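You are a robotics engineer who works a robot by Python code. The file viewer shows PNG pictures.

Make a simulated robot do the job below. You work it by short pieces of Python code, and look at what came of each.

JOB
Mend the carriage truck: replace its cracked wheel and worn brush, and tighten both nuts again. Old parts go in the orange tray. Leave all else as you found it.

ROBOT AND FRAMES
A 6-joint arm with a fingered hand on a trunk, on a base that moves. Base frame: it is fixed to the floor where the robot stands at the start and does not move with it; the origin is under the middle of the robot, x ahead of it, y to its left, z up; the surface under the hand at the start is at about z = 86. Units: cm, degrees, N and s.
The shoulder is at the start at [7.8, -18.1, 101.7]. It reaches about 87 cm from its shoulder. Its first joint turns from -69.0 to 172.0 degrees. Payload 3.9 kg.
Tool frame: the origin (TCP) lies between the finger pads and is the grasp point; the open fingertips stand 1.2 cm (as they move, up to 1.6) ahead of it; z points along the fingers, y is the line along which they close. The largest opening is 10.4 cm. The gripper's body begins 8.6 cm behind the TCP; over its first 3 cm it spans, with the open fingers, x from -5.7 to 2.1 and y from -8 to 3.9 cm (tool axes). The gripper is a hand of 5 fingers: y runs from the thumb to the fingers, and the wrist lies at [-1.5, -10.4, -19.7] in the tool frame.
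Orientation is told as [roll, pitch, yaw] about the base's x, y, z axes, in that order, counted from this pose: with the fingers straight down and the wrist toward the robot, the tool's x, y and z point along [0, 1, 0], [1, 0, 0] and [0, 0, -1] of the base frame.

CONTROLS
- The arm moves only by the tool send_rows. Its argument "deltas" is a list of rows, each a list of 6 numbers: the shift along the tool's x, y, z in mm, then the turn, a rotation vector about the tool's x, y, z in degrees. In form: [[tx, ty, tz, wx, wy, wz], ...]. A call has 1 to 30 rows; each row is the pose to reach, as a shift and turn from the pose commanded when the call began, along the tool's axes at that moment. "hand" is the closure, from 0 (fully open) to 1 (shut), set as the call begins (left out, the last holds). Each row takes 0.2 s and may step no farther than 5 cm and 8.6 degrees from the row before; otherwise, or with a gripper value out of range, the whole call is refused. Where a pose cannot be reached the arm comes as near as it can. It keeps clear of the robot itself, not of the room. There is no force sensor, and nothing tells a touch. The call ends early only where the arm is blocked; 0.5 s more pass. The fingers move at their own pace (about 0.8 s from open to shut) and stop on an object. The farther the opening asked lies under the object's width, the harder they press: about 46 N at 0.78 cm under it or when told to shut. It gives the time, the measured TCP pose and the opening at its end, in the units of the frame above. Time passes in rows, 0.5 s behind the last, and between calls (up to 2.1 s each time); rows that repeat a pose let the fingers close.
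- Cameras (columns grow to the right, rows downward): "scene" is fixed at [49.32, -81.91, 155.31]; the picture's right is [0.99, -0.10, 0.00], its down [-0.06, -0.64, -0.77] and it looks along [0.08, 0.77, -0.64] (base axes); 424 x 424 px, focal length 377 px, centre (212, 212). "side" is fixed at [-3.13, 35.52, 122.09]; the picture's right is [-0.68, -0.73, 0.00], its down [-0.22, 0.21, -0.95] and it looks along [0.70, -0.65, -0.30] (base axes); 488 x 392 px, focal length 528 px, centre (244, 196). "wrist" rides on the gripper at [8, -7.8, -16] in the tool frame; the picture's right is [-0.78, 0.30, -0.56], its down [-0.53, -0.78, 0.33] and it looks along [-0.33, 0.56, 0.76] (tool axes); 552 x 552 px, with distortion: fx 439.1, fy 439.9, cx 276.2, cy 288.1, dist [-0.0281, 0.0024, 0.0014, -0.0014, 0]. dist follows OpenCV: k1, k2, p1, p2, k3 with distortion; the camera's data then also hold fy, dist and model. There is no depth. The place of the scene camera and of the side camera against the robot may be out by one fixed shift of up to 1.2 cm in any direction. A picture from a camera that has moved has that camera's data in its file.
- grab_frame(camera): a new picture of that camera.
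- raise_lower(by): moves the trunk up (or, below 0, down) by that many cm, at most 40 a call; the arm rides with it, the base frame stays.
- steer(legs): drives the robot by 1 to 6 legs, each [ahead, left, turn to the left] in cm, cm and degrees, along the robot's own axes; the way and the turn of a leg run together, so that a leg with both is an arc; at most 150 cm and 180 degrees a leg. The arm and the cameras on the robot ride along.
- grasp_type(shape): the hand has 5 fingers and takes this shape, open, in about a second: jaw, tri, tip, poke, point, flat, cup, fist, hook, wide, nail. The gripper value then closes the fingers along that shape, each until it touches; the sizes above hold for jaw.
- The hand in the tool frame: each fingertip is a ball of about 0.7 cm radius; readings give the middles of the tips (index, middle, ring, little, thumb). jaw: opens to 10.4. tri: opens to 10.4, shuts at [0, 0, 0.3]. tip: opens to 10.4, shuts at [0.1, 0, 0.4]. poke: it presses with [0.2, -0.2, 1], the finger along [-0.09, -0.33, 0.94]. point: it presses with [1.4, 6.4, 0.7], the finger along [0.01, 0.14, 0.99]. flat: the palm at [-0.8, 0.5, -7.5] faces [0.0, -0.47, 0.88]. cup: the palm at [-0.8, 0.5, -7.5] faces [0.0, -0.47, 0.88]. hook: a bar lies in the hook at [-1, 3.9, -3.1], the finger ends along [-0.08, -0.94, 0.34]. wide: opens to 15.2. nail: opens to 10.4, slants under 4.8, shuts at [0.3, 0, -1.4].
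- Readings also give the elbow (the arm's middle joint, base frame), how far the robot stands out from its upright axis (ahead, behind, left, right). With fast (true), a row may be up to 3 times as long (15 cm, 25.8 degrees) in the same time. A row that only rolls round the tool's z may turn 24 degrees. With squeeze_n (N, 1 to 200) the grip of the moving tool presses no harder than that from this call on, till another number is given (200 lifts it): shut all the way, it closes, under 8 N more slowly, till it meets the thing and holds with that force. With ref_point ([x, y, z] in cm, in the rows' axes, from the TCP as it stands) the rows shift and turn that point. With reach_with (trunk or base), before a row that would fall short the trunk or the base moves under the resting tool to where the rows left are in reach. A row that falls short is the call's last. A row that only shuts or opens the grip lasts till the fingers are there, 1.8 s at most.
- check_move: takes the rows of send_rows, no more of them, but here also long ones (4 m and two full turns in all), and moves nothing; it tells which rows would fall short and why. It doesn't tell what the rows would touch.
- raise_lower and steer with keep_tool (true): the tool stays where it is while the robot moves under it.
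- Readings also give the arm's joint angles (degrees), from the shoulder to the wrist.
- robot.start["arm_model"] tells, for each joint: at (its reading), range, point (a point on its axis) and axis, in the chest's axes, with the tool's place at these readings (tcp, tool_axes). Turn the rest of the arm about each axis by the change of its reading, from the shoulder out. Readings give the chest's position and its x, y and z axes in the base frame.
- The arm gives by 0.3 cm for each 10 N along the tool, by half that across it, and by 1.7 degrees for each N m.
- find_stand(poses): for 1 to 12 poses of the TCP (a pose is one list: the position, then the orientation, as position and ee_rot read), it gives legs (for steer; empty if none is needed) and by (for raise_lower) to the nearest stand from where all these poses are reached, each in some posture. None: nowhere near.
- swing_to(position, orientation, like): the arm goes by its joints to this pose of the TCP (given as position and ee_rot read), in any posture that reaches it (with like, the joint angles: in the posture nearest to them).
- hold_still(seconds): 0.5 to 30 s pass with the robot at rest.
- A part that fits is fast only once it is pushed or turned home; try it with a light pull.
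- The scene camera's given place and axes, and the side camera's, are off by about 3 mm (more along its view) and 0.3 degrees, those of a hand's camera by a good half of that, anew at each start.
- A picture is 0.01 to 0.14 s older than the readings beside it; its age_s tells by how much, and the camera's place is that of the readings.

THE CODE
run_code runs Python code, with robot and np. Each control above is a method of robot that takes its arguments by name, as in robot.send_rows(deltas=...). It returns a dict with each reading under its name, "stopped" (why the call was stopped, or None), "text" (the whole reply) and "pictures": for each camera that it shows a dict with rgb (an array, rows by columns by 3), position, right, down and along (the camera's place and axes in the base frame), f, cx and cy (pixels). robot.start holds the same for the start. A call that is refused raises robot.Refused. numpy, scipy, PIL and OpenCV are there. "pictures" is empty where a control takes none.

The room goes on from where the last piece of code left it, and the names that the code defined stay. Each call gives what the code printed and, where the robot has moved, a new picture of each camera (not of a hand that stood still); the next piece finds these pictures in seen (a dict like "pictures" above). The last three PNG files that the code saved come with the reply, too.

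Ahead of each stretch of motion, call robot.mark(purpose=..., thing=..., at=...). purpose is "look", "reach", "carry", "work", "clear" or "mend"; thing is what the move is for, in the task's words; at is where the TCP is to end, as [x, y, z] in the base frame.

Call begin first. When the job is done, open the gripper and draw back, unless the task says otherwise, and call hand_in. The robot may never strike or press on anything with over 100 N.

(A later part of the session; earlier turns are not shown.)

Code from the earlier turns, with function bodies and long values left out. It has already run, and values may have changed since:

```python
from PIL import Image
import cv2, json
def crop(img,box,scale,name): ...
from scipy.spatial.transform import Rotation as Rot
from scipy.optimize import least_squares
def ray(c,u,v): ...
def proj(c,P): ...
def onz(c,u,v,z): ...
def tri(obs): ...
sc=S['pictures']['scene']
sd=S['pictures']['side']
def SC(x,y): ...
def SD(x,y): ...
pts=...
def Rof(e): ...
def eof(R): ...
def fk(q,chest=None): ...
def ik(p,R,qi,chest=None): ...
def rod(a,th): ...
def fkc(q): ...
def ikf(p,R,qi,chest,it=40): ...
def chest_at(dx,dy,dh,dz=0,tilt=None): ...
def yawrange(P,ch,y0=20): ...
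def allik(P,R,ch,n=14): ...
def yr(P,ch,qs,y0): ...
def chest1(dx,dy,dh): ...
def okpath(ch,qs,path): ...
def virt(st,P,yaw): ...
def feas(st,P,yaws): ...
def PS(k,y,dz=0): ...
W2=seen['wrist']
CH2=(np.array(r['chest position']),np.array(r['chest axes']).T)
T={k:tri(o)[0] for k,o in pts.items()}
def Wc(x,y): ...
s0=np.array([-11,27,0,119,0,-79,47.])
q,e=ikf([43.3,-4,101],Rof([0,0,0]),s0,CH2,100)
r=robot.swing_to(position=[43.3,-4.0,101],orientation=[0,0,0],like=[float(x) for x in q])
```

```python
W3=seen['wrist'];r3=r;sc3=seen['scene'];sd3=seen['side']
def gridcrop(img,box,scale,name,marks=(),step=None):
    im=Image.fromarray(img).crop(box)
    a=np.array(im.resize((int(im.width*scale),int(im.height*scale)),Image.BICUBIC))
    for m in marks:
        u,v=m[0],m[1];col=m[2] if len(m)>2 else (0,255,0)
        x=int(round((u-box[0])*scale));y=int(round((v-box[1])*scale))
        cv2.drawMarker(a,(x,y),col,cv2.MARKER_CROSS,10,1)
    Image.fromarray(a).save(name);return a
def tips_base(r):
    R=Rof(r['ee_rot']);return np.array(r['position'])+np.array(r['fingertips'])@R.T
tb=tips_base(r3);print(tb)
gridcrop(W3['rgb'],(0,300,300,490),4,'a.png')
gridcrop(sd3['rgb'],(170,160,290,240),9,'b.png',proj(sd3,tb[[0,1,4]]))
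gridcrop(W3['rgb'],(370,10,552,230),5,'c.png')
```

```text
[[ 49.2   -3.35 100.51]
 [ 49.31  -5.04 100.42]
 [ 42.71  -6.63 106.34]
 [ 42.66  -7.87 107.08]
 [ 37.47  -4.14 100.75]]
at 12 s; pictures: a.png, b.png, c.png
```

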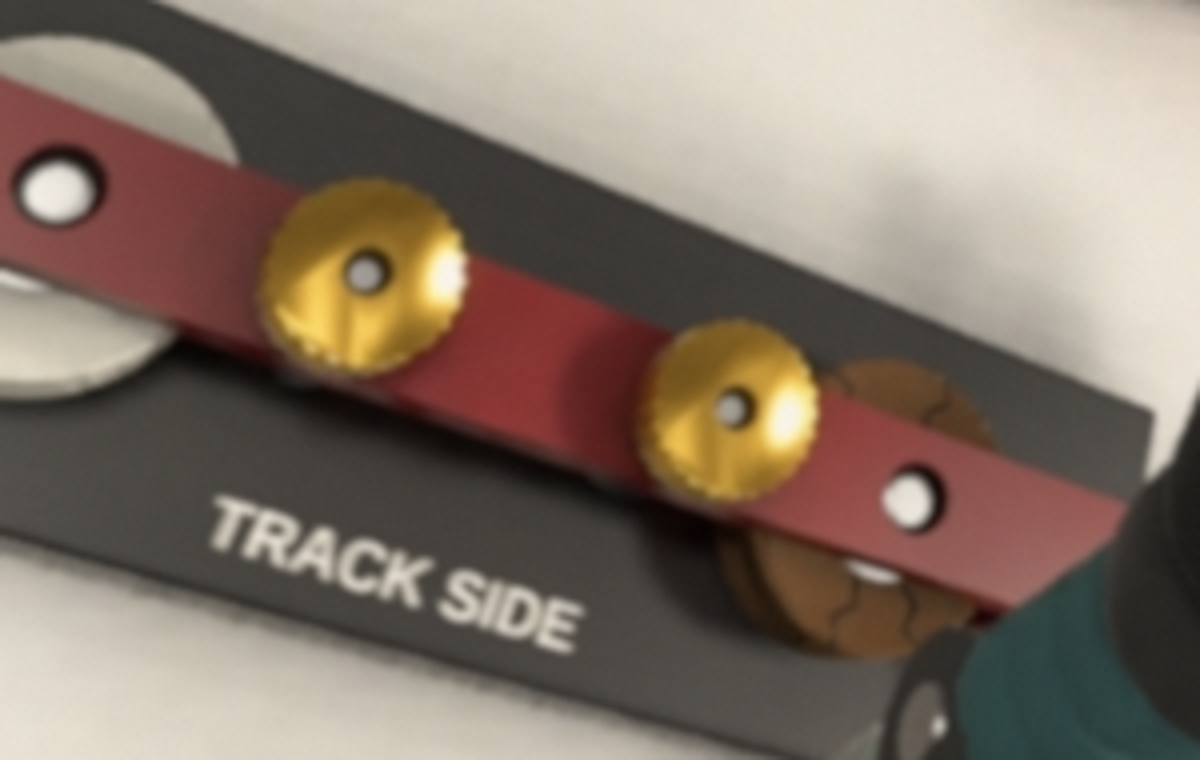

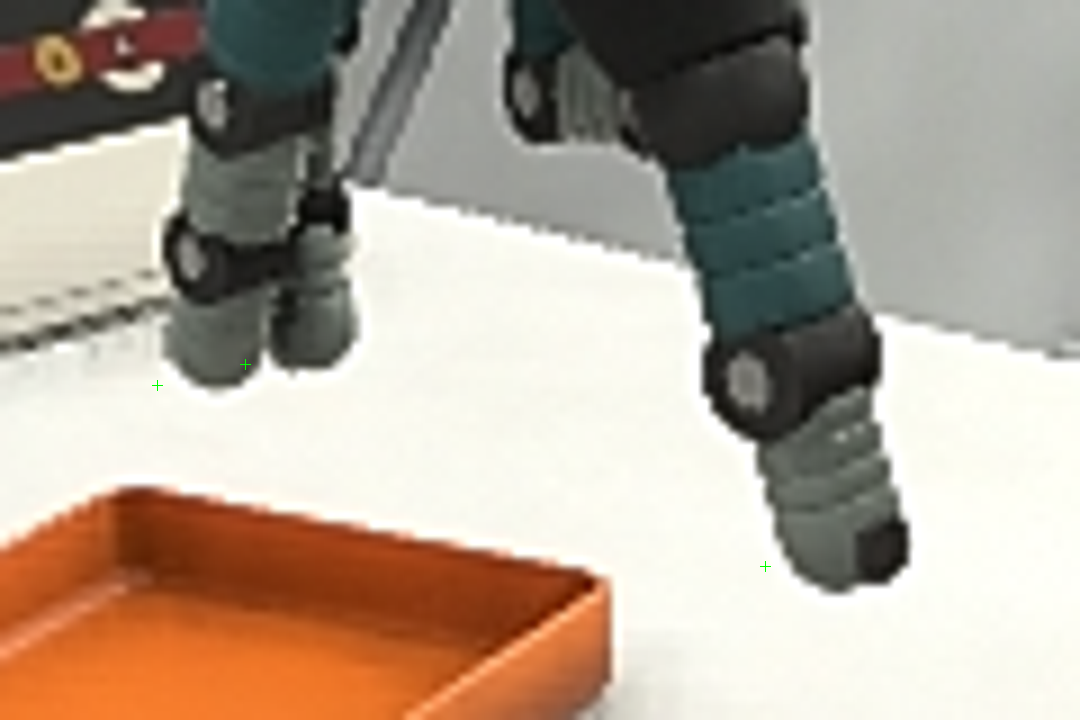

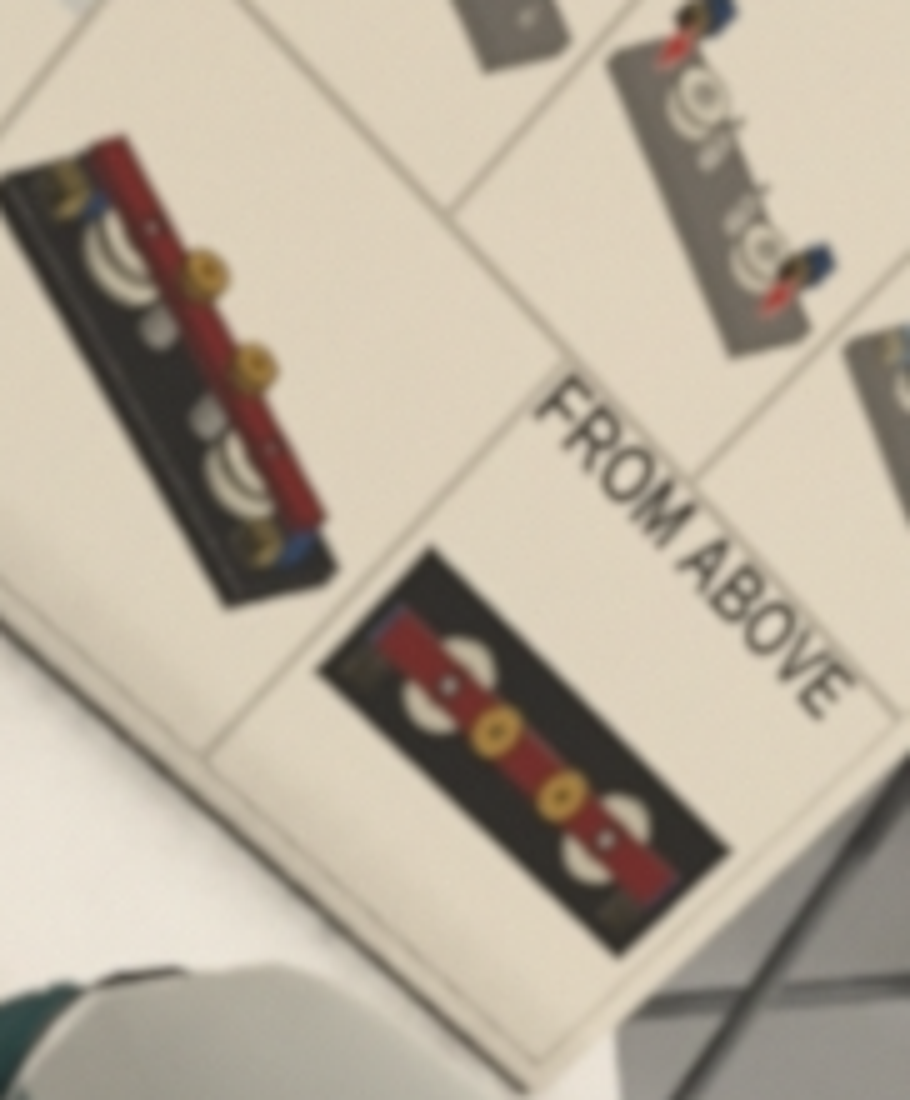

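```python
# bundle adjustment
def adj(c,kind,X):
    c=dict(c);A=np.stack([c['right'],c['down'],c['along']],1)
    if kind=='wrist':
        d=X['wrist'];c['position']=c['position']+A@d[:3];A=A@Rot.from_rotvec(np.radians(d[3:6])).as_matrix()
    else:
        d=X[kind];c['position']=c['position']+X['common']+d[:3];A=A@Rot.from_rotvec(np.radians(d[3:6])).as_matrix()
    c['right'],c['down'],c['along']=A.T;return c
CAL={'wrist':np.zeros(6),'side':np.zeros(6),'scene':np.zeros(6),'common':np.zeros(3)}
VIEWS={'sc':(sc,'scene'),'sd':(sd,'side'),'W2':(W2,'wrist'),'W3':(W3,'wrist')}
OBS=[] # (view,point,u,v,sigma)
KNOWN={}
for k,o in pts.items():
    if k=='board_nearR':continue
    OBS.append(('sc',k,o[0][1],o[0][2],0.5));OBS.append(('sd',k,o[1][1],o[1][2],0.4))
for k,(x,y) in {'nutL':(426,468),'nutR':(534,690),'holeL':(338,330),'holeR':(594,850),'barL_far':(301,122),'barL_near':(199,154),'barR_near':(641,1074),'barR_far':(735,1016),'plL_near':(33,192),'plL_far':(368,70),'plR_near':(517,1197),'plR_far':(826,998)}.items():
    OBS.append(('W2',k,x/6,295+y/6,0.5))
OBS.append(('W2','wheelnew',65+548/8,210+476/8,0.5))
OBS.append(('sc','plR_far',120+400/7,150+680/7,0.7))
for k,(x,y) in {'nutL':(368,272),'nutR':(735,407),'holeL':(60,186),'holeR':(914,498),'plR_far':(1154,412)}.items():
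    OBS.append(('W3',k,x/4,300+y/4,0.5))
OBS.append(('W3','wheelnew',12,93,0.8))
for k,(x,y) in {'bd_nr':(430,898),'bd_fr':(848,722),'bd_nl':(93,212),'bd_fl':(530,95)}.items(): OBS.append(('W2',k,65+x/8,210+y/8,0.6))
for k,(x,y) in {'bd_nr':(338,742),'bd_fr':(852,672),'bd_nl':(200,275),'bd_fl':(670,222)}.items(): OBS.append(('sc',k,170+x/16,150+y/16,0.6))
OBS+= [('sd','bd_nr',897/8,270+345/8,0.5),('sd','bd_fr',548/8,270+152/8,0.5),('W3','bd_nr',73,212,1),('W3','bd_fr',125,124,1)]
for i,(x,y) in zip((0,1,4),((213,337),(310,321),(835,537))):
    KNOWN[f't3_{i}']=tb[i];OBS.append(('sd',f't3_{i}',170+x/9,160+y/9,1.0))
def BA(verbose=True,sp=0.06,sr=0.08):
    names=sorted({o[1] for o in OBS if o[1] not in KNOWN})
    wv=[k for k,v in VIEWS.items() if v[1]=='wrist']
    P0=[]
    for n in names:
        P0.append(tri([(adj(*VIEWS[o[0]],CAL),o[2],o[3]) for o in OBS if o[1]==n])[0])
    x0=np.r_[CAL['wrist'],CAL['side'],CAL['scene'],CAL['common'],np.zeros(6*len(wv)),np.ravel(P0)]
    def un(x):
        X={'wrist':x[:6],'side':x[6:12],'scene':x[12:18],'common':x[18:21]}
        D=x[21:21+6*len(wv)].reshape(-1,6)
        P=dict(zip(names,x[21+6*len(wv):].reshape(-1,3)));P.update(KNOWN)
        C={k:adj(v[0],v[1],X) for k,v in VIEWS.items()}
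        for k,d in zip(wv,D): C[k]=adj(C[k],'wrist',{'wrist':d})
        return X,D,P,C
    def f(x):
        X,D,P,C=un(x);res=[]
        for v,n,u,w,s in OBS: res+=list((proj(C[v],P[n])[0]-[u,w])/s)
        res+=list(X['wrist'][:3]/0.12)+list(X['wrist'][3:]/0.15)
        for k in('side','scene'): res+=list(X[k][:3]/0.3)+list(X[k][3:]/0.25)
        res+=list(X['common']/0.8)+list((D/np.array([sp]*3+[sr]*3)).ravel())
        return np.array(res)
    o=least_squares(f,x0,loss='soft_l1',f_scale=2)
    X,D,P,C=un(o.x);CAL.update(X)
    if verbose:
        print({k:v.round(2) for k,v in X.items()});print(dict(zip(wv,D.round(2))))
        for n in names: print(n,P[n].round(2),[(ob[0],(proj(C[ob[0]],P[n])[0]-ob[2:4]).round(1).tolist()) for ob in OBS if ob[1]==n])
        for ob in OBS:
            if ob[1] in KNOWN: print(ob[:2],(proj(C[ob[0]],P[ob[1]])[0]-ob[2:4]).round(1))
    return P
PP=BA()
tbp=proj(adj(sc,'scene',CAL),tb[[0,1,4]])
gridcrop(sc3['rgb'],(115,145,195,200),12,'a.png',tbp)
gridcrop(W3['rgb'],(180,220,380,552),3,'b.png',proj(adj(W3,'wrist',CAL),tb[[0,1,4]]));
```

```text
{'wrist': array([ 0.03,  0.06, -0.09, -0.15, -0.13,  0.06]), 'side': array([ 0.08,  0.05,  0.03, -0.05, -0.07, -0.31]), 'scene': array([ 0.04, -0.01, -0.12, -0.07, -0.04, -0.1 ]), 'common': array([ 0.92,  0.25, -0.74])}
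{'W2': array([-0.02,  0.02, -0.01, -0.04, -0.05, -0.02]), 'W3': array([ 0.03, -0.  , -0.01,  0.  ,  0.01,  0.03])}
barL_far [42.61 10.12 90.24] [('sc', [0.3, 0.0]), ('sd', [-0.2, -0.1]), ('W2', [-0.4, 0.5])]
barL_near [40.33  9.88 90.35] [('sc', [-0.1, -0.1]), ('sd', [-0.3, -0.1]), ('W2', [-0.2, 0.8])]
barR_far [ 45.39 -12.89  90.34] [('sc', [0.2, 0.3]), ('sd', [-0.2, -0.2]), ('W2', [-0.3, 0.2])]
barR_near [ 43.16 -13.1   90.39] [('sc', [-0.2, 0.4]), ('sd', [0.2, -0.1]), ('W2', [0.1, -0.5])]
bd_fl [60.84 24.35 86.49] [('W2', [0.0, -0.0]), ('sc', [-0.0, 0.0])]
bd_fr [62.8   8.63 86.52] [('W2', [0.1, 0.4]), ('sc', [0.2, -0.4]), ('sd', [-0.0, 0.0]), ('W3', [-0.3, -0.0])]
bd_nl [50.93 22.97 86.64] [('W2', [0.1, -0.1]), ('sc', [-0.3, 0.2])]
bd_nr [52.97  7.42 86.48] [('W2', [0.5, -0.6]), ('sc', [-0.0, -0.3]), ('sd', [-0.1, -0.0]), ('W3', [-0.0, 1.7])]
holeL [42.07  5.16 90.37] [('sc', [0.2, -0.3]), ('sd', [0.2, 0.1]), ('W2', [0.3, -0.3]), ('W3', [-0.0, 0.1])]
holeR [43.67 -8.1  90.46] [('sc', [0.2, 0.0]), ('sd', [-0.1, 0.1]), ('W2', [-0.2, -0.2]), ('W3', [0.1, 0.1])]
nutL [42.56  1.29 91.76] [('sc', [-0.1, 0.3]), ('sd', [0.1, -0.0]), ('W2', [-0.2, -0.1]), ('W3', [0.0, -0.1])]
nutR [43.23 -4.24 91.8 ] [('sc', [-0.0, 0.8]), ('sd', [-0.1, -0.2]), ('W2', [-0.2, -0.2]), ('W3', [0.0, 0.1])]
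plL_far [45.19 11.85 87.16] [('sc', [-0.1, -0.0]), ('sd', [-0.0, 0.0]), ('W2', [0.0, 0.1])]
plL_near [37.41 10.83 87.21] [('sc', [0.0, -0.2]), ('sd', [0.2, 0.1]), ('W2', [0.2, -0.2])]
plR_far [ 48.39 -13.84  87.25] [('W2', [0.2, 0.6]), ('sc', [0.4, -1.3]), ('W3', [-0.2, -0.0])]
plR_near [ 40.54 -14.8   87.27] [('sc', [-0.3, -0.4]), ('sd', [-0.1, 0.2]), ('W2', [0.2, 0.3])]
wheelnew [57.26 14.95 88.68] [('sc', [-0.4, 0.3]), ('sd', [0.3, 0.3]), ('W2', [-0.4, -0.2]), ('W3', [0.7, -1.4])]
('sd', 't3_0') [0.7 0.7]
('sd', 't3_1') [-0.2  0.2]
('sd', 't3_4') [ 0.7 -1.3]
at 12 s; pictures: a.png, b.png
```

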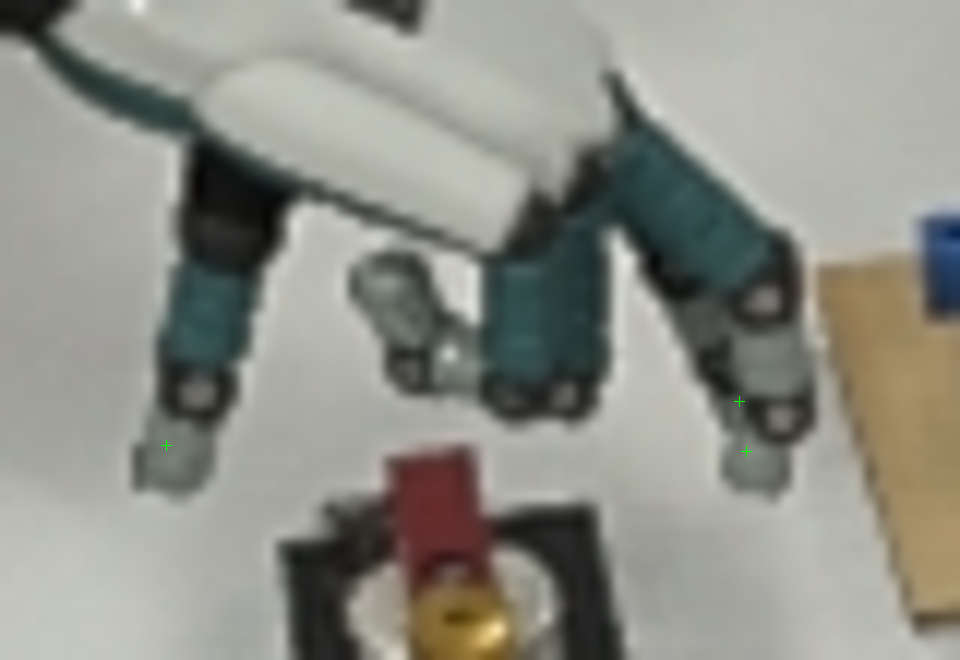

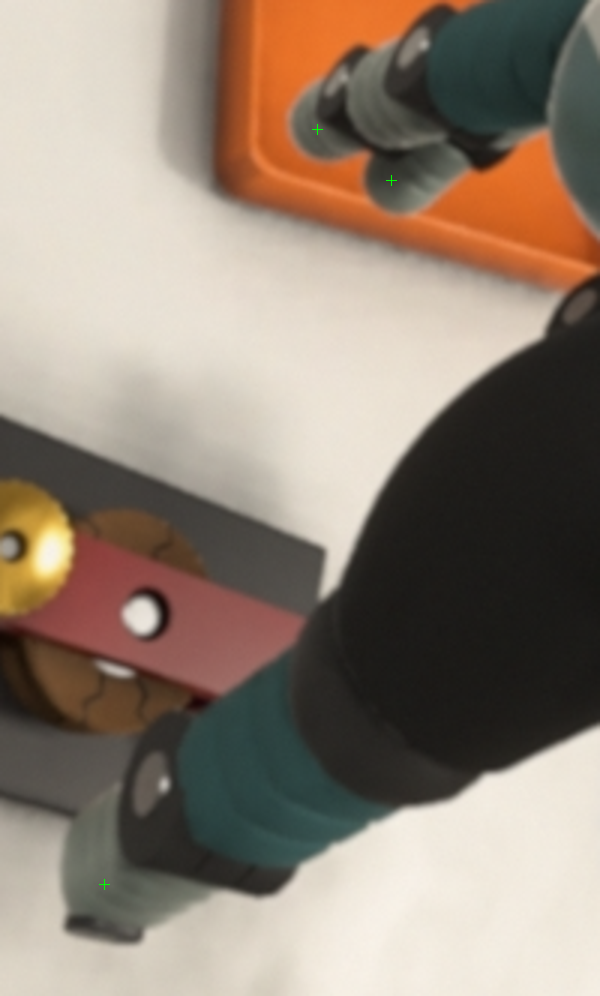

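```python
VIEWS['W3h']=(W3,'wrist')
for i,(x,y) in zip((0,1,4),((326,123),(402,178),(113,878))): OBS.append(('W3h',f't3_{i}',180+x/3,220+y/3,1.5))
for i,(x,y) in zip((1,4),((757,462),(176,458))): OBS.append(('sc',f't3_{i}',115+x/12,145+y/12,0.8))
PP=BA(False);print(CAL);print({k:PP[k] for k in('nutL','nutR','holeL','holeR','plL_near','bd_nr')})
c=adj(W3,'wrist',CAL)
print('nut dia',np.linalg.norm(onz(c,262/4,300+268/4,91.7)-onz(c,468/4,300+275/4,91.7)))
CMD={'p':np.array([43.3,-4.0,101.]),'R':Rof([0,0,0])}
LOG=[]
def rows_for(poses):
    rows=[];prev=np.zeros(3)
    for p,R in poses:
        t=CMD['R'].T@(np.array(p)-CMD['p'])*10
        w=Rot.from_matrix(CMD['R'].T@R).as_rotvec(degrees=True)
        n=np.linalg.norm(w)
        if n>1e-6:
            w2=w*(n-360)/n
            if np.linalg.norm(w2-prev)<np.linalg.norm(w-prev): w=w2
        prev=w;rows.append([float(x) for x in np.r_[t,w]])
    return rows
def path(way,step=3.0,ang=8.0,start=None):
    # way: list of (p, euler[, step]); linear in position and in euler angles
    p0=CMD['p'].copy() if start is None else np.array(start[0]);e0=CMD.get('e',np.zeros(3)).copy() if start is None else np.array(start[1]);out=[]
    for w in way:
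        p=np.array(w[0],float);e=np.array(w[1],float) if np.ndim(w[1]) else np.array([0,0,w[1]],float)
        st=w[2] if len(w)>2 else step
        n=int(np.ceil(max(np.linalg.norm(p-p0)/st,np.linalg.norm(e-e0)/ang,1e-6)))
        for k in range(1,n+1):
            s=k/n;out.append((p0*(1-s)+p*s,e0*(1-s)+e*s))
        p0,e0=p,e
    return out
def brief(r):
    print('t',r['time_s'],'pos',r['position'],'rot',r['ee_rot'],'open',r['opening'],'stop',r['stopped'],'| cmd',CMD['p'],CMD.get('e'))
    ft=r['fingertips'];print('   tips',ft[0],ft[1],ft[4],'q',r['joint angles'],'chest',r['chest position'])
def send(ps,**kw):
    global r
    assert len(ps)<=30,len(ps)
    r=robot.send_rows(deltas=rows_for([(p,Rof(e)) for p,e in ps]),**kw)
    CMD['p']=np.array(ps[-1][0],float);CMD['e']=np.array(ps[-1][1],float);CMD['R']=Rof(CMD['e'])
    LOG.append(r);brief(r)
    if r['stopped'] or 'short' in r['text']: print(r['text'])
    return r
def go(way,step=3.0,ang=8.0,**kw): return send(path(way,step,ang),**kw)
def check(way,step=3.0,ang=8.0):
    ps=path(way,step,ang);return robot.check_move(deltas=rows_for([(p,Rof(e)) for p,e in ps]))['text']
def hold(n=1,**kw): return send([(CMD['p'],CMD['e'])]*n,**kw)
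CMD['e']=np.zeros(3)
nR=PP['nutR'].copy();nL=PP['nutL'].copy()
print(check([([nR[0],nR[1],94.5],-45),([nR[0],nR[1],92],-45),([nR[0],nR[1],92],135)],ang=20))
robot.mark(purpose='reach',thing='right nut',at=[nR[0],nR[1],92.0])
go([([nR[0],nR[1],94.3],-45)],hand=0.6)
```

```text
{'wrist': array([-0.04,  0.12, -0.13, -0.1 , -0.19,  0.08]), 'side': array([ 0.1 ,  0.01, -0.  , -0.08, -0.07, -0.31]), 'scene': array([ 0.01,  0.03, -0.08, -0.09, -0.07, -0.1 ]), 'common': array([ 0.86,  0.31, -0.65])}
{'nutL': array([42.43,  1.38, 91.84]), 'nutR': array([43.11, -4.13, 91.88]), 'holeL': array([41.94,  5.24, 90.45]), 'holeR': array([43.54, -7.97, 90.54]), 'plL_near': array([37.27, 10.91, 87.31]), 'bd_nr': array([52.82,  7.51, 86.57])}
nut dia 2.6601877850399855
every row is in reach
fingertips at the last pose, as now bent (base frame): [[38.4, -0.6, 91.7], [39.6, 0.7, 91.6], [45.4, -2.9, 97.5], [46.3, -2.1, 98.2], [47.4, -8.4, 91.8]]
t 14.2 pos [43.11, -4.22, 94.36] rot [0.1, 0.2, -45.0] open 4.21 stop None | cmd [43.11 -4.13 94.3 ] [  0.   0. -45.]
   tips [0.88, 2.78, 0.31] [-0.9, 2.84, 0.44] [0.02, -2.93, 0.3] q [7.7, 11.0, 0.0, 105.7, -27.5, -108.6, 76.4] chest [-13.1, -3.46, 133.28]
at 14 s; pictures: scene, wrist, side
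```

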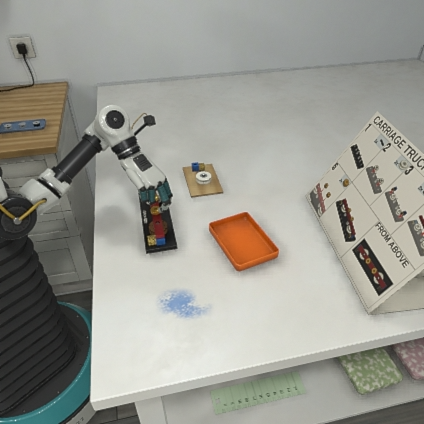

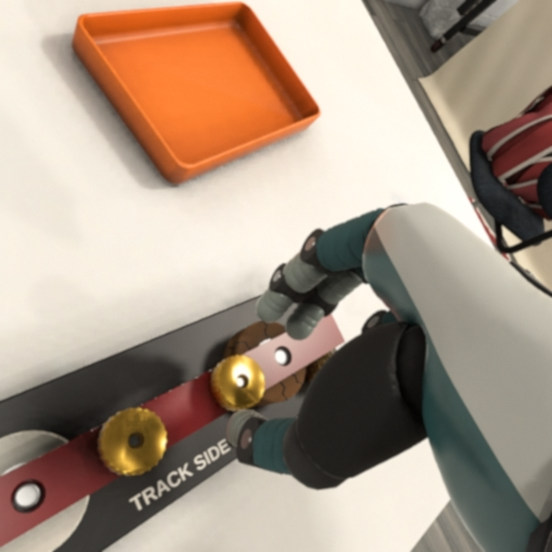

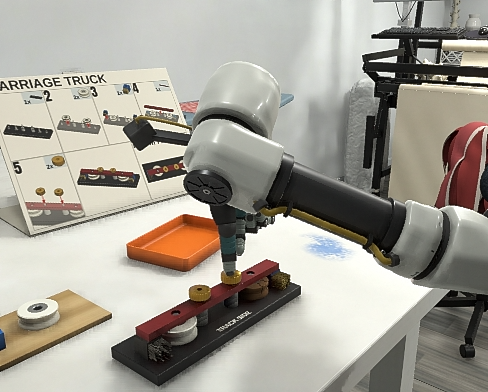

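```python
W4=seen['wrist'];sd4=seen['side'];r4=r;tb4=tips_base(r4);print(tb4[[0,1,4]])
c=adj(W4,'wrist',CAL)
mk=[tuple(proj(c,PP[k])[0]) for k in('nutL','nutR','holeL','holeR')]+[tuple(x)+((255,0,255),) for x in proj(c,tb4[[0,1,4]])]
print(mk)
gridcrop(W4['rgb'],(200,270,340,460),6,'a.png',mk)
gridcrop(W4['rgb'],(0,390,190,540),6,'b.png',mk)
gridcrop(sd4['rgb'],(180,235,270,320),12,'c.png',proj(adj(sd4,'side',CAL),np.r_[tb4[[0,1,4]],[PP['nutL'],PP['nutR']]]));
```

```text
[[45.7  -5.56 94.04]
 [44.48 -6.86 93.91]
 [41.05 -2.13 94.07]]
[(np.float64(136.4727124482515), np.float64(435.2266802467794)), (np.float64(242.87326052478457), np.float64(377.2457814652673)), (np.float64(29.661477890282356), np.float64(490.2118120169256)), (np.float64(284.0597581586737), np.float64(353.03678295020603)), (np.float64(272.0662408842926), np.float64(307.0721127907118), (255, 0, 255)), (np.float64(299.53504203421926), np.float64(325.8362522184468), (255, 0, 255)), (np.float64(246.3354400325025), np.float64(431.34853198388), (255, 0, 255))]
at 14 s; pictures: a.png, b.png, c.png
```

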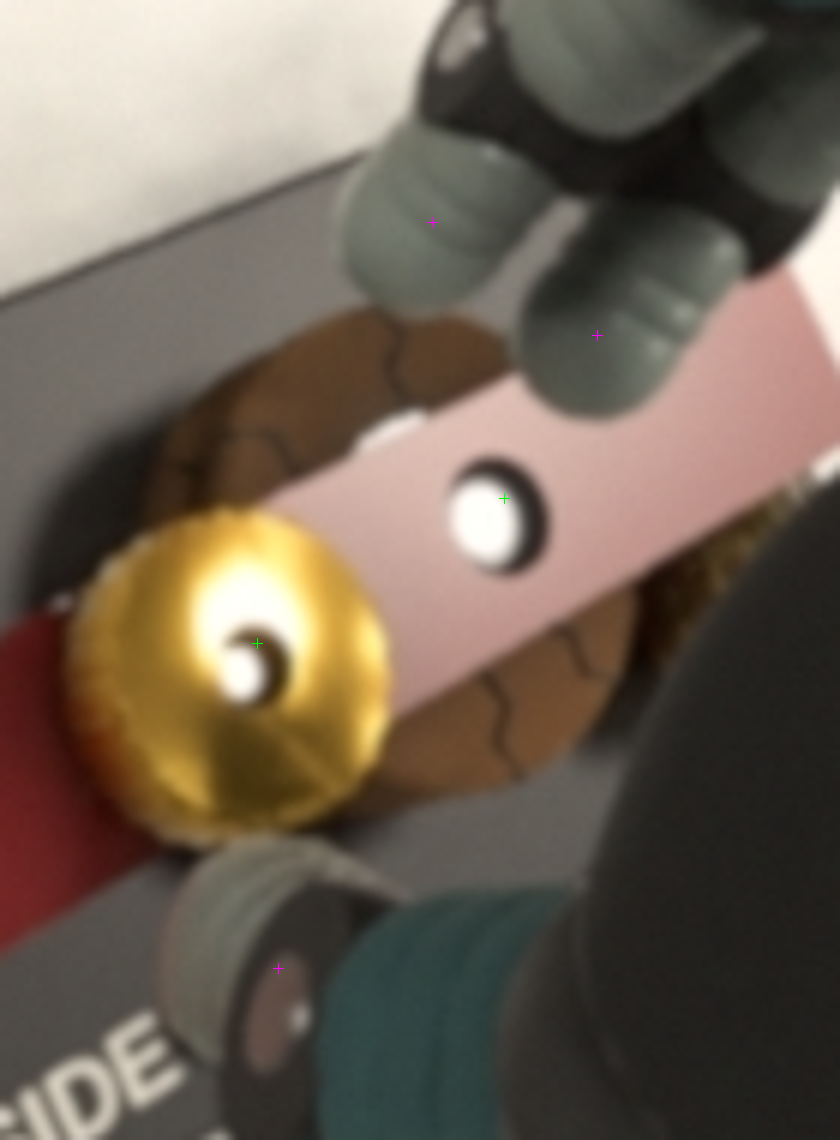

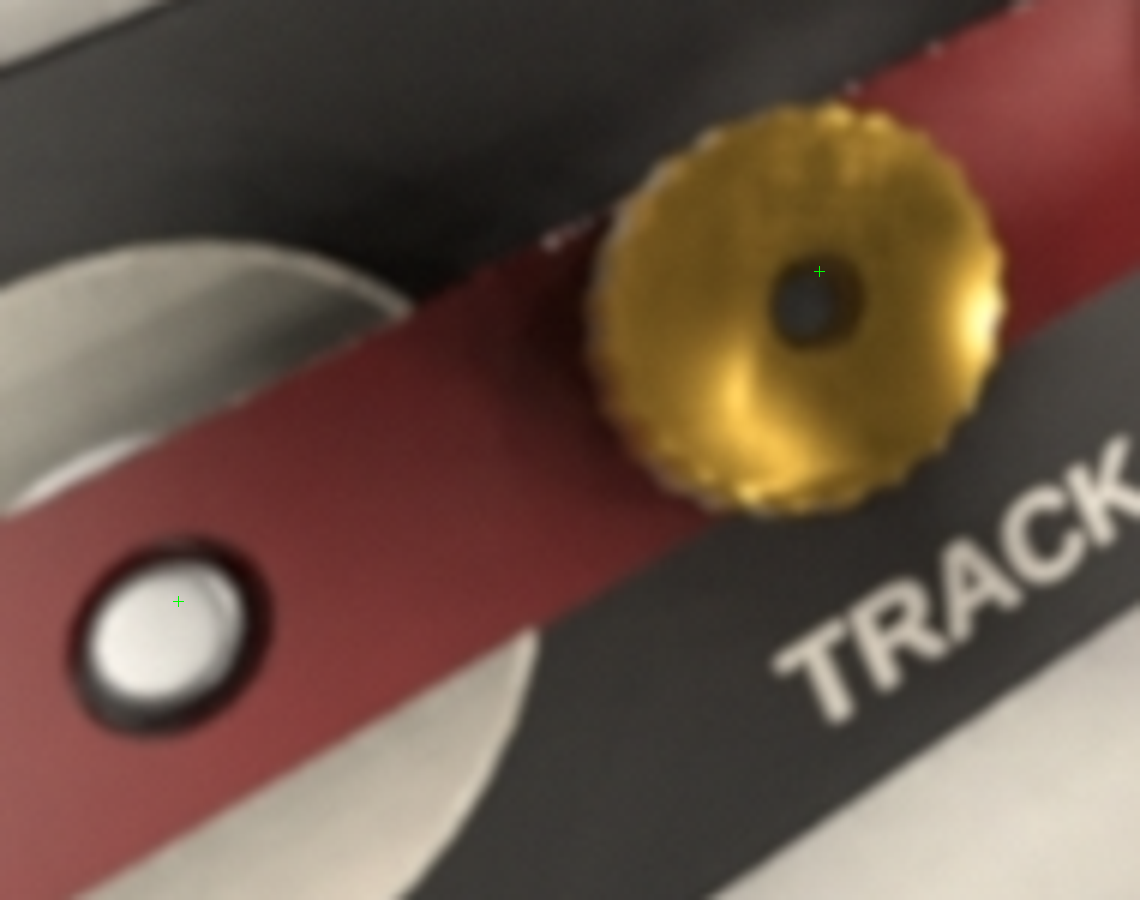

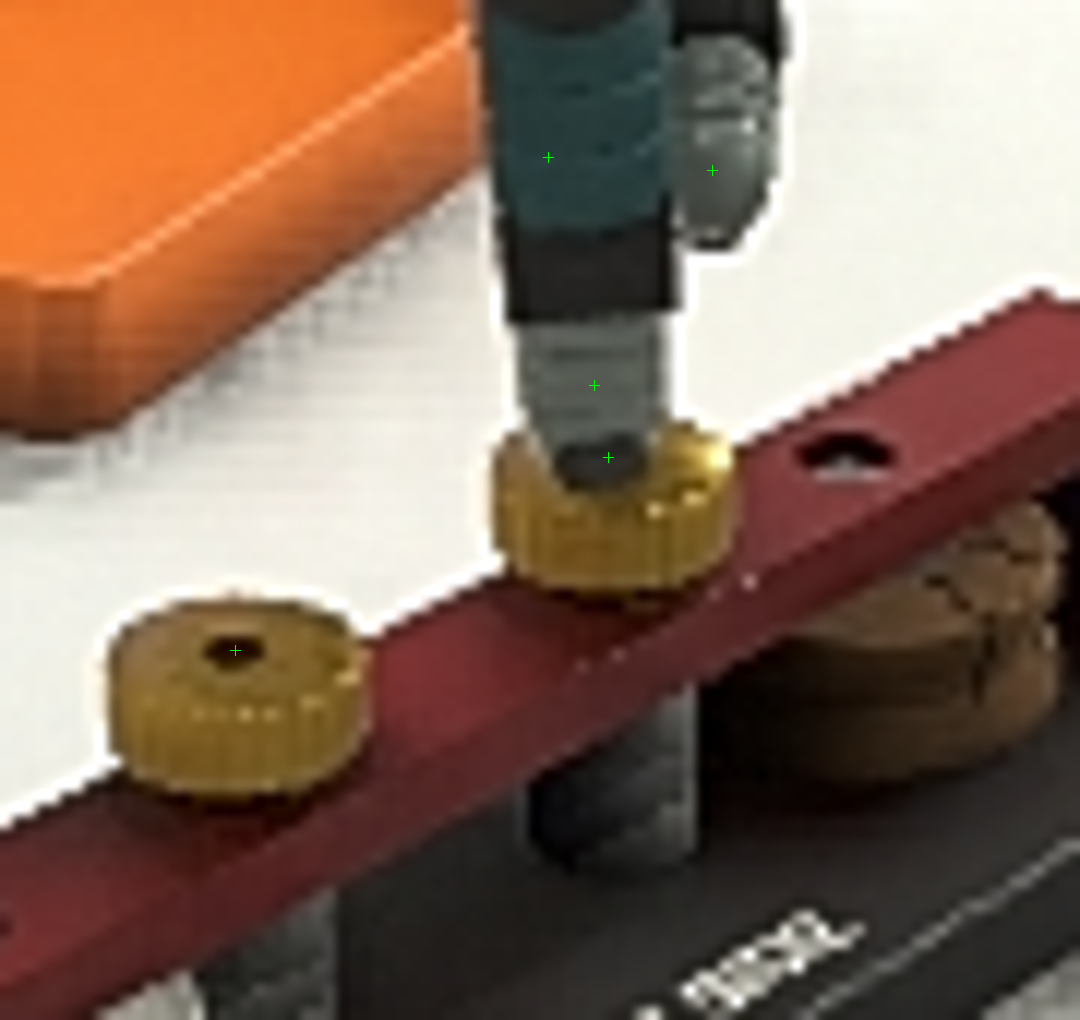

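```python
VIEWS['W4']=(W4,'wrist');VIEWS['W4h']=(W4,'wrist')
for k,(x,y) in {'nutR':(252,666),'holeR':(498,516)}.items(): OBS.append(('W4',k,200+x/6,270+y/6,0.5))
for k,(x,y) in {'nutL':(818,302),'holeL':(169,638)}.items(): OBS.append(('W4',k,x/6,390+y/6,0.5))
for i,(x,y) in zip((0,1),((425,228),(600,337))):
    KNOWN[f't4_{i}']=tb4[i];OBS.append(('W4h',f't4_{i}',200+x/6,270+y/6,1.5))
OBS.append(('sd','t4_1',180+712/12,235+178/12,0.8))
PP=BA(False,sp=0.07,sr=0.12);print(CAL);print({k:PP[k] for k in('nutL','nutR','holeL','holeR','plL_near','bd_nr')})
nR=PP['nutR'].copy();nL=PP['nutL'].copy()
def circ(r):
    t=np.array(r['fingertips'])[[0,1,4]]
    A=2*(t[1:,:2]-t[0,:2]);b=(t[1:,:2]**2).sum(1)-(t[0,:2]**2).sum()
    c=np.linalg.solve(A,b);rad=np.linalg.norm(t[0,:2]-c)
    w=np.array(r['position'])+Rof(r['ee_rot'])@np.r_[c,t[:,2].mean()]
    print('   circle tool',c,'r',round(rad,2),'world',w);return c,rad,w
go([([nR[0],nR[1],91.8],-45)],step=1.0)
hold(2,hand=1.0,squeeze_n=30);circ(r)
```

```text
{'wrist': array([-0.05,  0.08, -0.14, -0.09, -0.16,  0.1 ]), 'side': array([ 0.1 , -0.01,  0.02, -0.12, -0.08, -0.27]), 'scene': array([ 0.01,  0.05, -0.11, -0.05, -0.11, -0.1 ]), 'common': array([ 0.88,  0.29, -0.63])}
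{'nutL': array([42.37,  1.42, 91.93]), 'nutR': array([43.07, -4.08, 91.92]), 'holeL': array([41.88,  5.28, 90.53]), 'holeR': array([43.51, -7.93, 90.56]), 'plL_near': array([37.23, 10.94, 87.39]), 'bd_nr': array([52.76,  7.54, 86.64])}
t 15.3 pos [42.97, -4.14, 91.82] rot [0.1, 0.2, -45.0] open 4.21 stop None | cmd [43.07 -4.08 91.8 ] [  0.   0. -45.]
   tips [0.88, 2.78, 0.31] [-0.9, 2.84, 0.44] [0.02, -2.93, 0.3] q [6.1, 10.2, 0.0, 102.7, -27.7, -104.7, 78.6] chest [-13.1, -3.46, 133.28]
t 17.7 pos [43.12, -4.09, 91.95] rot [0.1, 0.2, -44.9] open 1.54 stop None | cmd [43.07 -4.08 91.8 ] [  0.   0. -45.]
   tips [0.78, 1.17, 0.45] [-0.97, 1.23, 0.39] [-0.08, -2.0, 0.24] q [6.1, 10.2, 0.0, 102.8, -27.7, -104.6, 78.6] chest [-13.08, -3.44, 133.28]
   circle tool [-0.15 -0.28] r 1.72 world [42.82 -3.99 91.59]
at 18 s; pictures: scene, wrist, side
```

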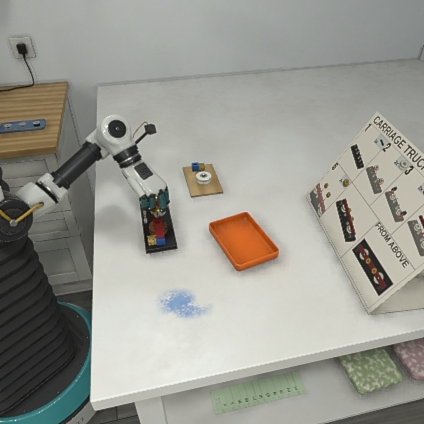

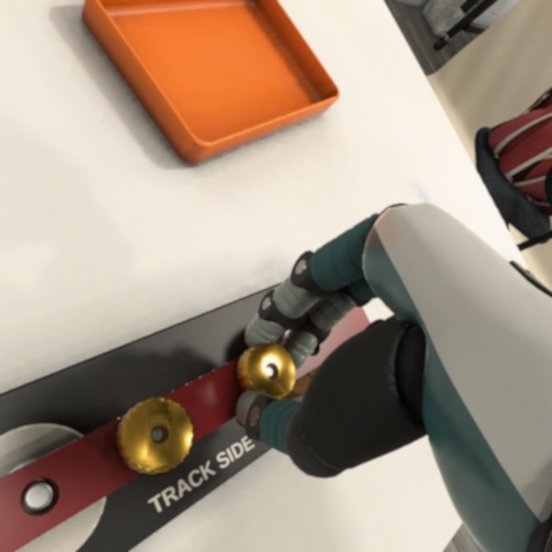

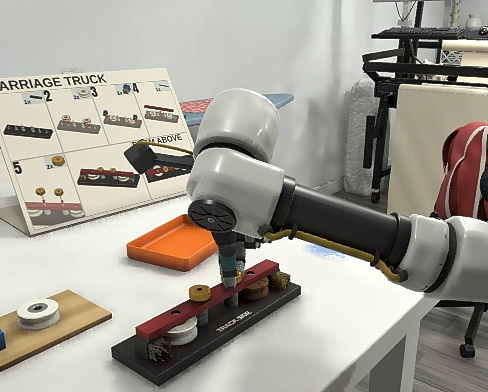

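```python
def wtool():
    # corrected wrist camera in the tool frame (from the start reading)
    R=Rof(r['ee_rot']);p=np.array(r['position']);c=adj(seen['wrist'],'wrist',CAL);c=dict(c)
    c['position']=R.T@(c['position']-p)
    for k in('right','down','along'):c[k]=R.T@c[k]
    return c
W5=seen['wrist'];r5=r;WT=wtool();print({k:WT[k] for k in('position','right','down','along')})
def wview(name='a.png',box=(200,300,340,450),s=7,extra=()):
    mk=[tuple(x)+((255,0,255),) for x in proj(WT,np.array(r['fingertips'])[[0,1,4]])]+[tuple(proj(WT,[0,0,0])[0])+((0,255,255),)]+list(extra)
    gridcrop(seen['wrist']['rgb'],box,s,name,mk)
def sview(name='b.png',box=(180,235,270,320),s=11,P=()):
    tb=tips_base(r)[[0,1,4]];c=adj(seen['side'],'side',CAL)
    mk=[tuple(x)+((255,0,255),) for x in proj(c,tb)]+[tuple(proj(c,p)[0]) for p in P]
    gridcrop(seen['side']['rgb'],box,s,name,mk)
wview(extra=[tuple(proj(adj(W5,'wrist',CAL),nR)[0])]);sview(P=[nR,nL])
```

```text
{'position': array([  8.1 ,  -7.79, -15.84]), 'right': array([-0.78,  0.29, -0.55]), 'down': array([-0.53, -0.78,  0.33]), 'along': array([-0.33,  0.55,  0.76])}
at 18 s; pictures: a.png, b.png
```

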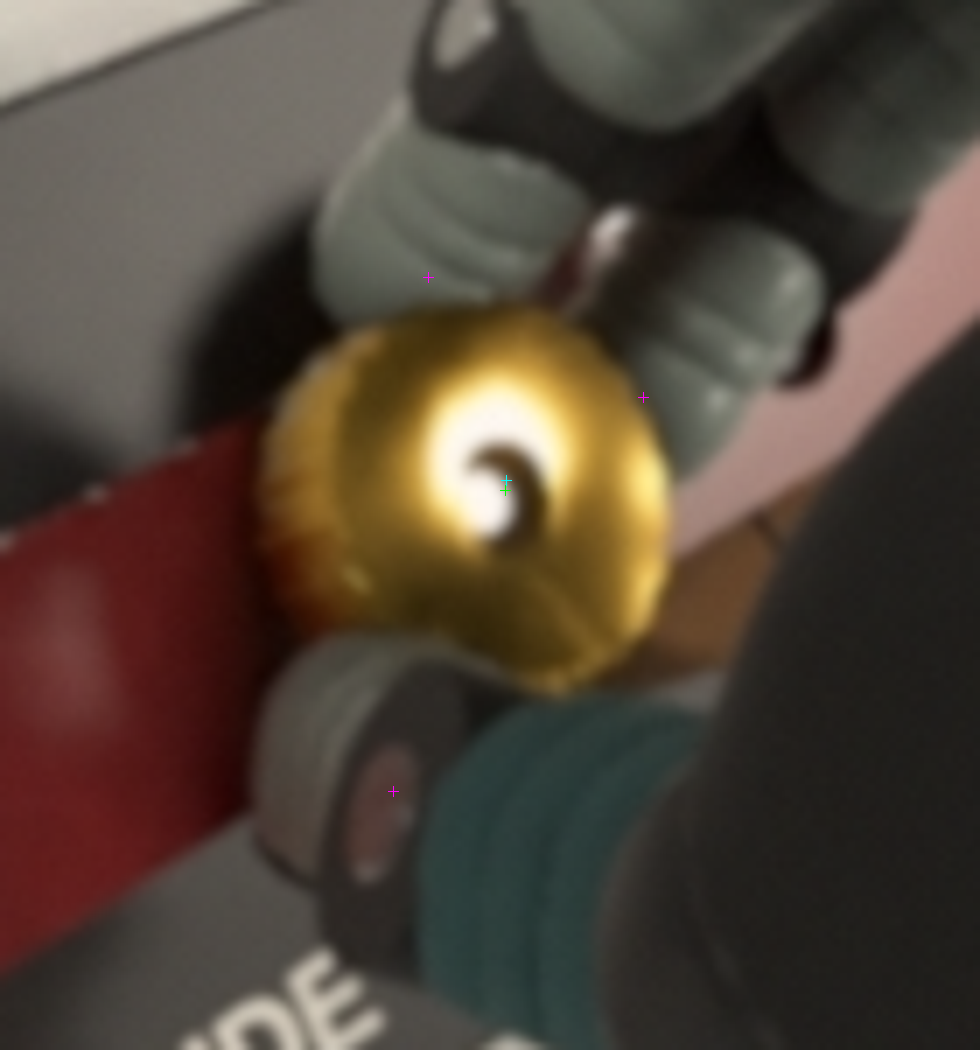

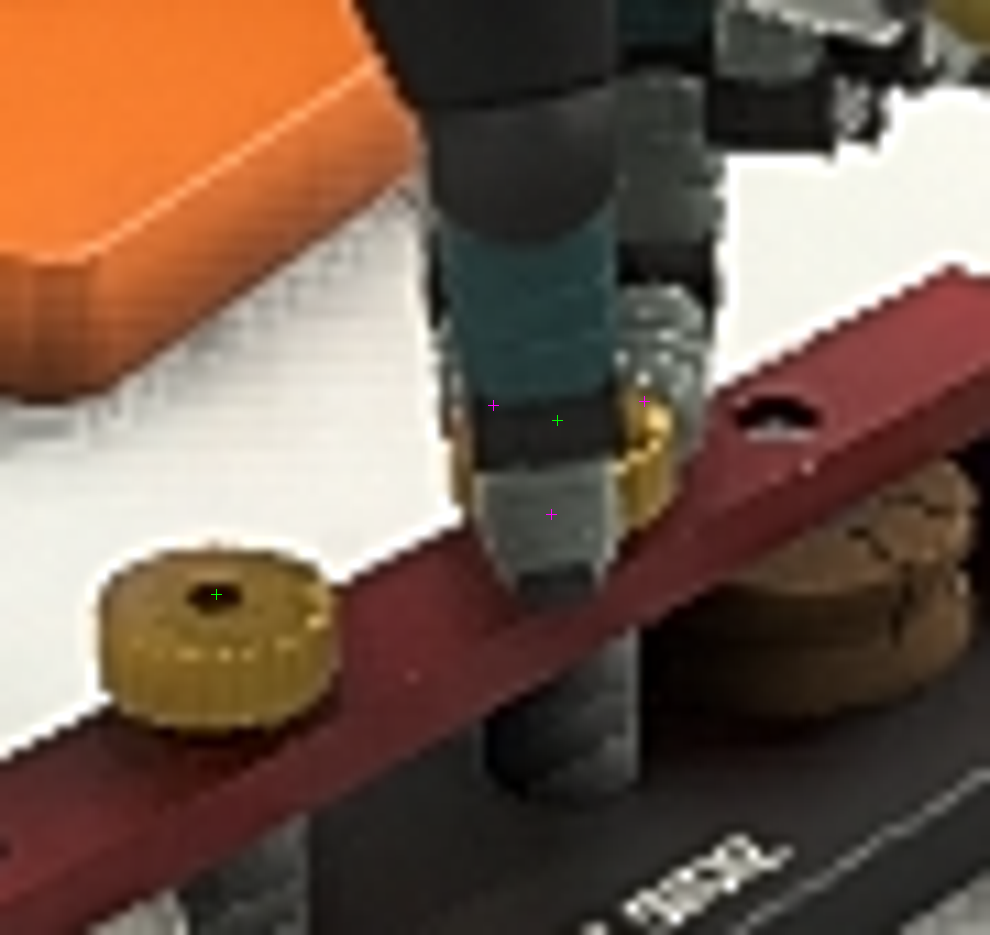

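```python
robot.mark(purpose='work',thing='right nut',at=[nR[0],nR[1],91.8])
go([([nR[0],nR[1],91.83],5)],ang=6.5);circ(r)
wview(extra=[tuple(proj(adj(seen['wrist'],'wrist',CAL),nR)[0])]);sview(P=[nR,nL,PP['holeR']])
```

```text
t 19.8 pos [42.79, -3.83, 91.75] rot [0.3, 0.4, 5.1] open 1.14 stop None | cmd [43.07 -4.08 91.83] [0. 0. 5.]
   tips [1.49, 0.73, 0.3] [-1.32, 1.18, 0.33] [0.3, -1.61, 0.27] q [-9.8, 26.3, 0.0, 118.0, -0.7, -80.5, 48.4] chest [-13.17, -3.5, 133.37]
   circle tool [-0.06  0.05] r 1.69 world [42.84 -3.88 91.45]
at 20 s; pictures: scene, wrist, side, a.png, b.png
```

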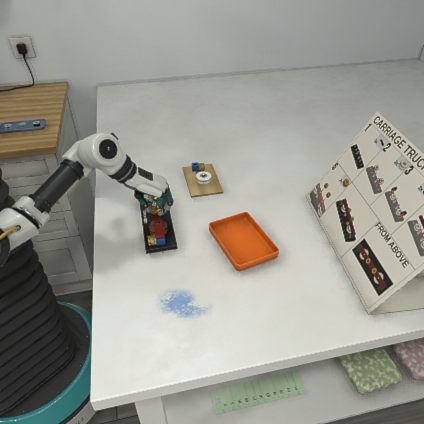

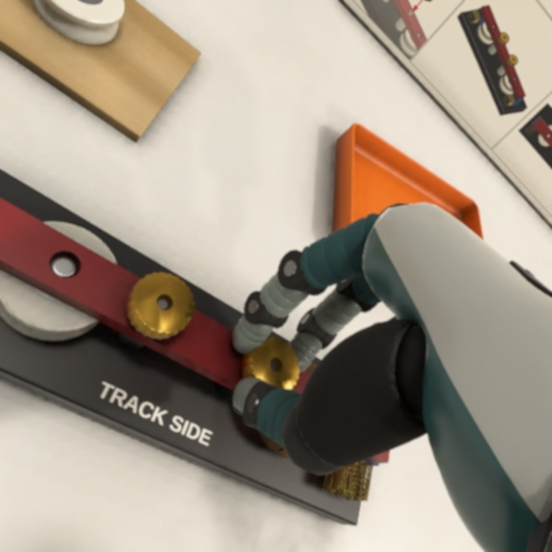

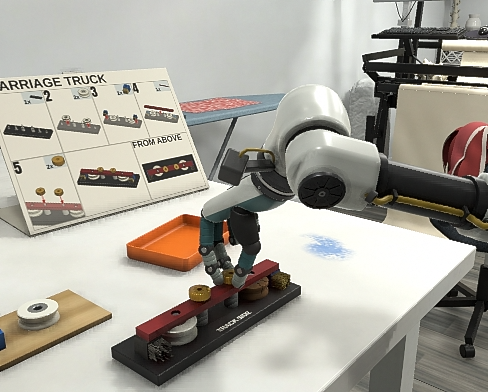

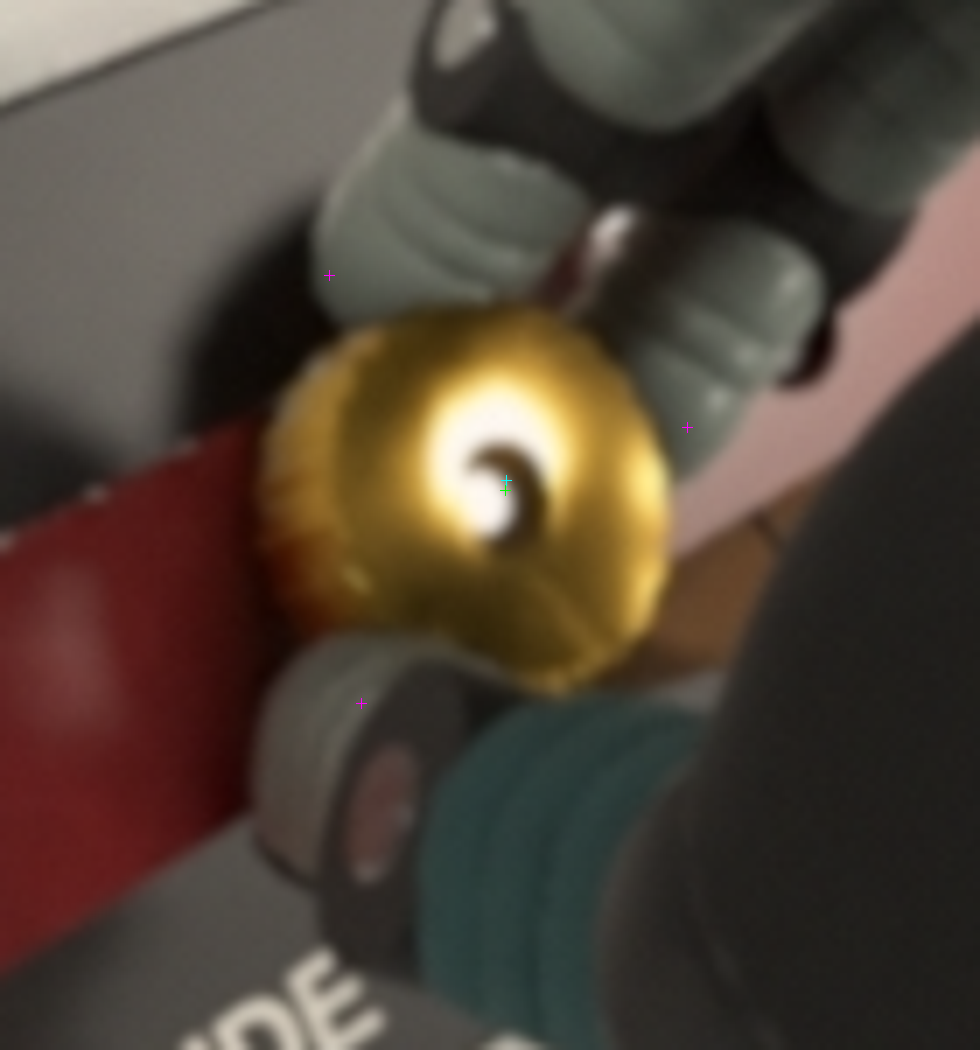

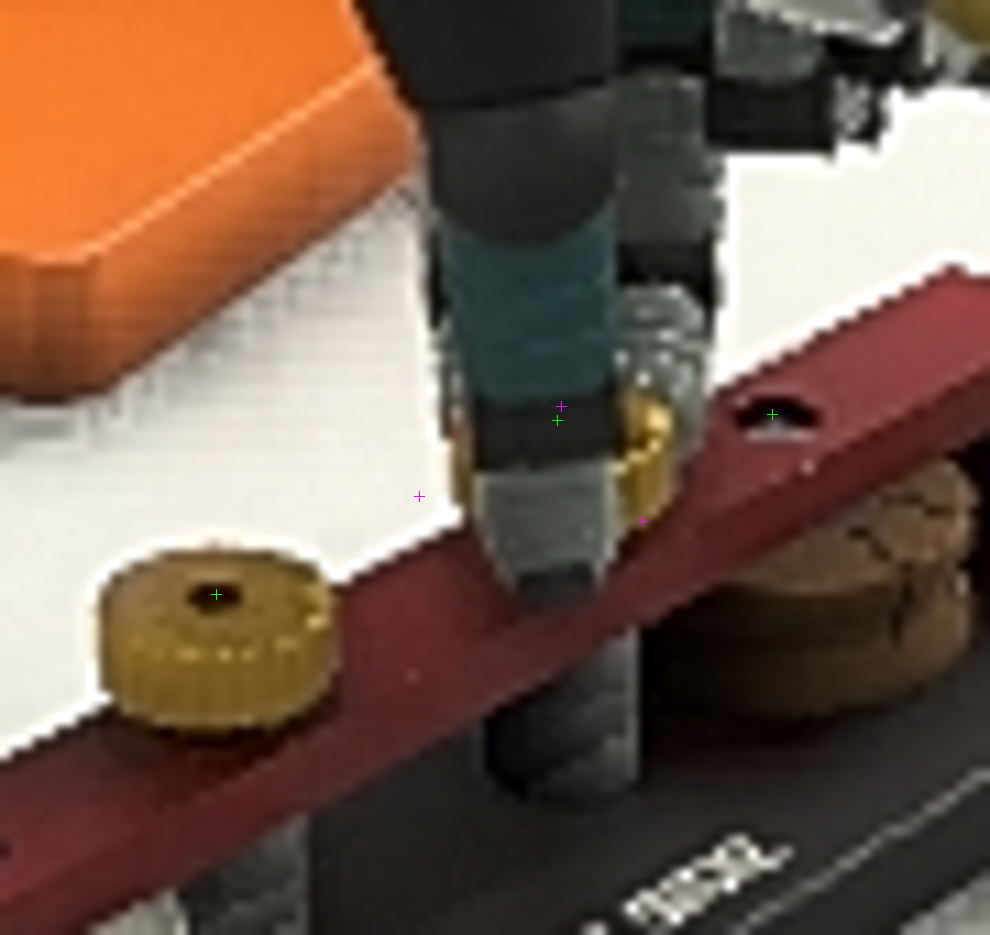

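```python
print(r['pictures'].keys())
def pic(cam):
    if cam in r['pictures']: return r['pictures'][cam]
    o=robot.grab_frame(camera=cam);return o['pictures'][cam]
def wview(name='a.png',box=(200,300,340,450),s=7,P=(),PT=()):
    w=pic('wrist');c=adj(w,'wrist',CAL)
    mk=[tuple(x)+((255,0,255),) for x in proj(WT,np.array(r['fingertips'])[[0,1,4]])]+[tuple(proj(WT,[0,0,0])[0])+((0,255,255),)]+[tuple(proj(c,p)[0]) for p in P]+[tuple(proj(WT,p)[0])+((255,255,0),) for p in PT]
    gridcrop(w['rgb'],box,s,name,mk);return w
def sview(name='b.png',box=(180,235,270,320),s=11,P=(),cam='side'):
    w=pic(cam);tb=tips_base(r)[[0,1,4]];c=adj(w,cam,CAL)
    mk=[tuple(x)+((255,0,255),) for x in proj(c,tb)]+[tuple(proj(c,p)[0]) for p in P]
    gridcrop(w['rgb'],box,s,name,mk);return w
W6=wview(P=[nR]);sview(P=[nR,nL,PP['holeR']]);wview('c.png',(30,220,220,360),6,P=[nL,PP['holeL']]);
```

```text
dict_keys([])
at 20 s; pictures: a.png, b.png, c.png
```

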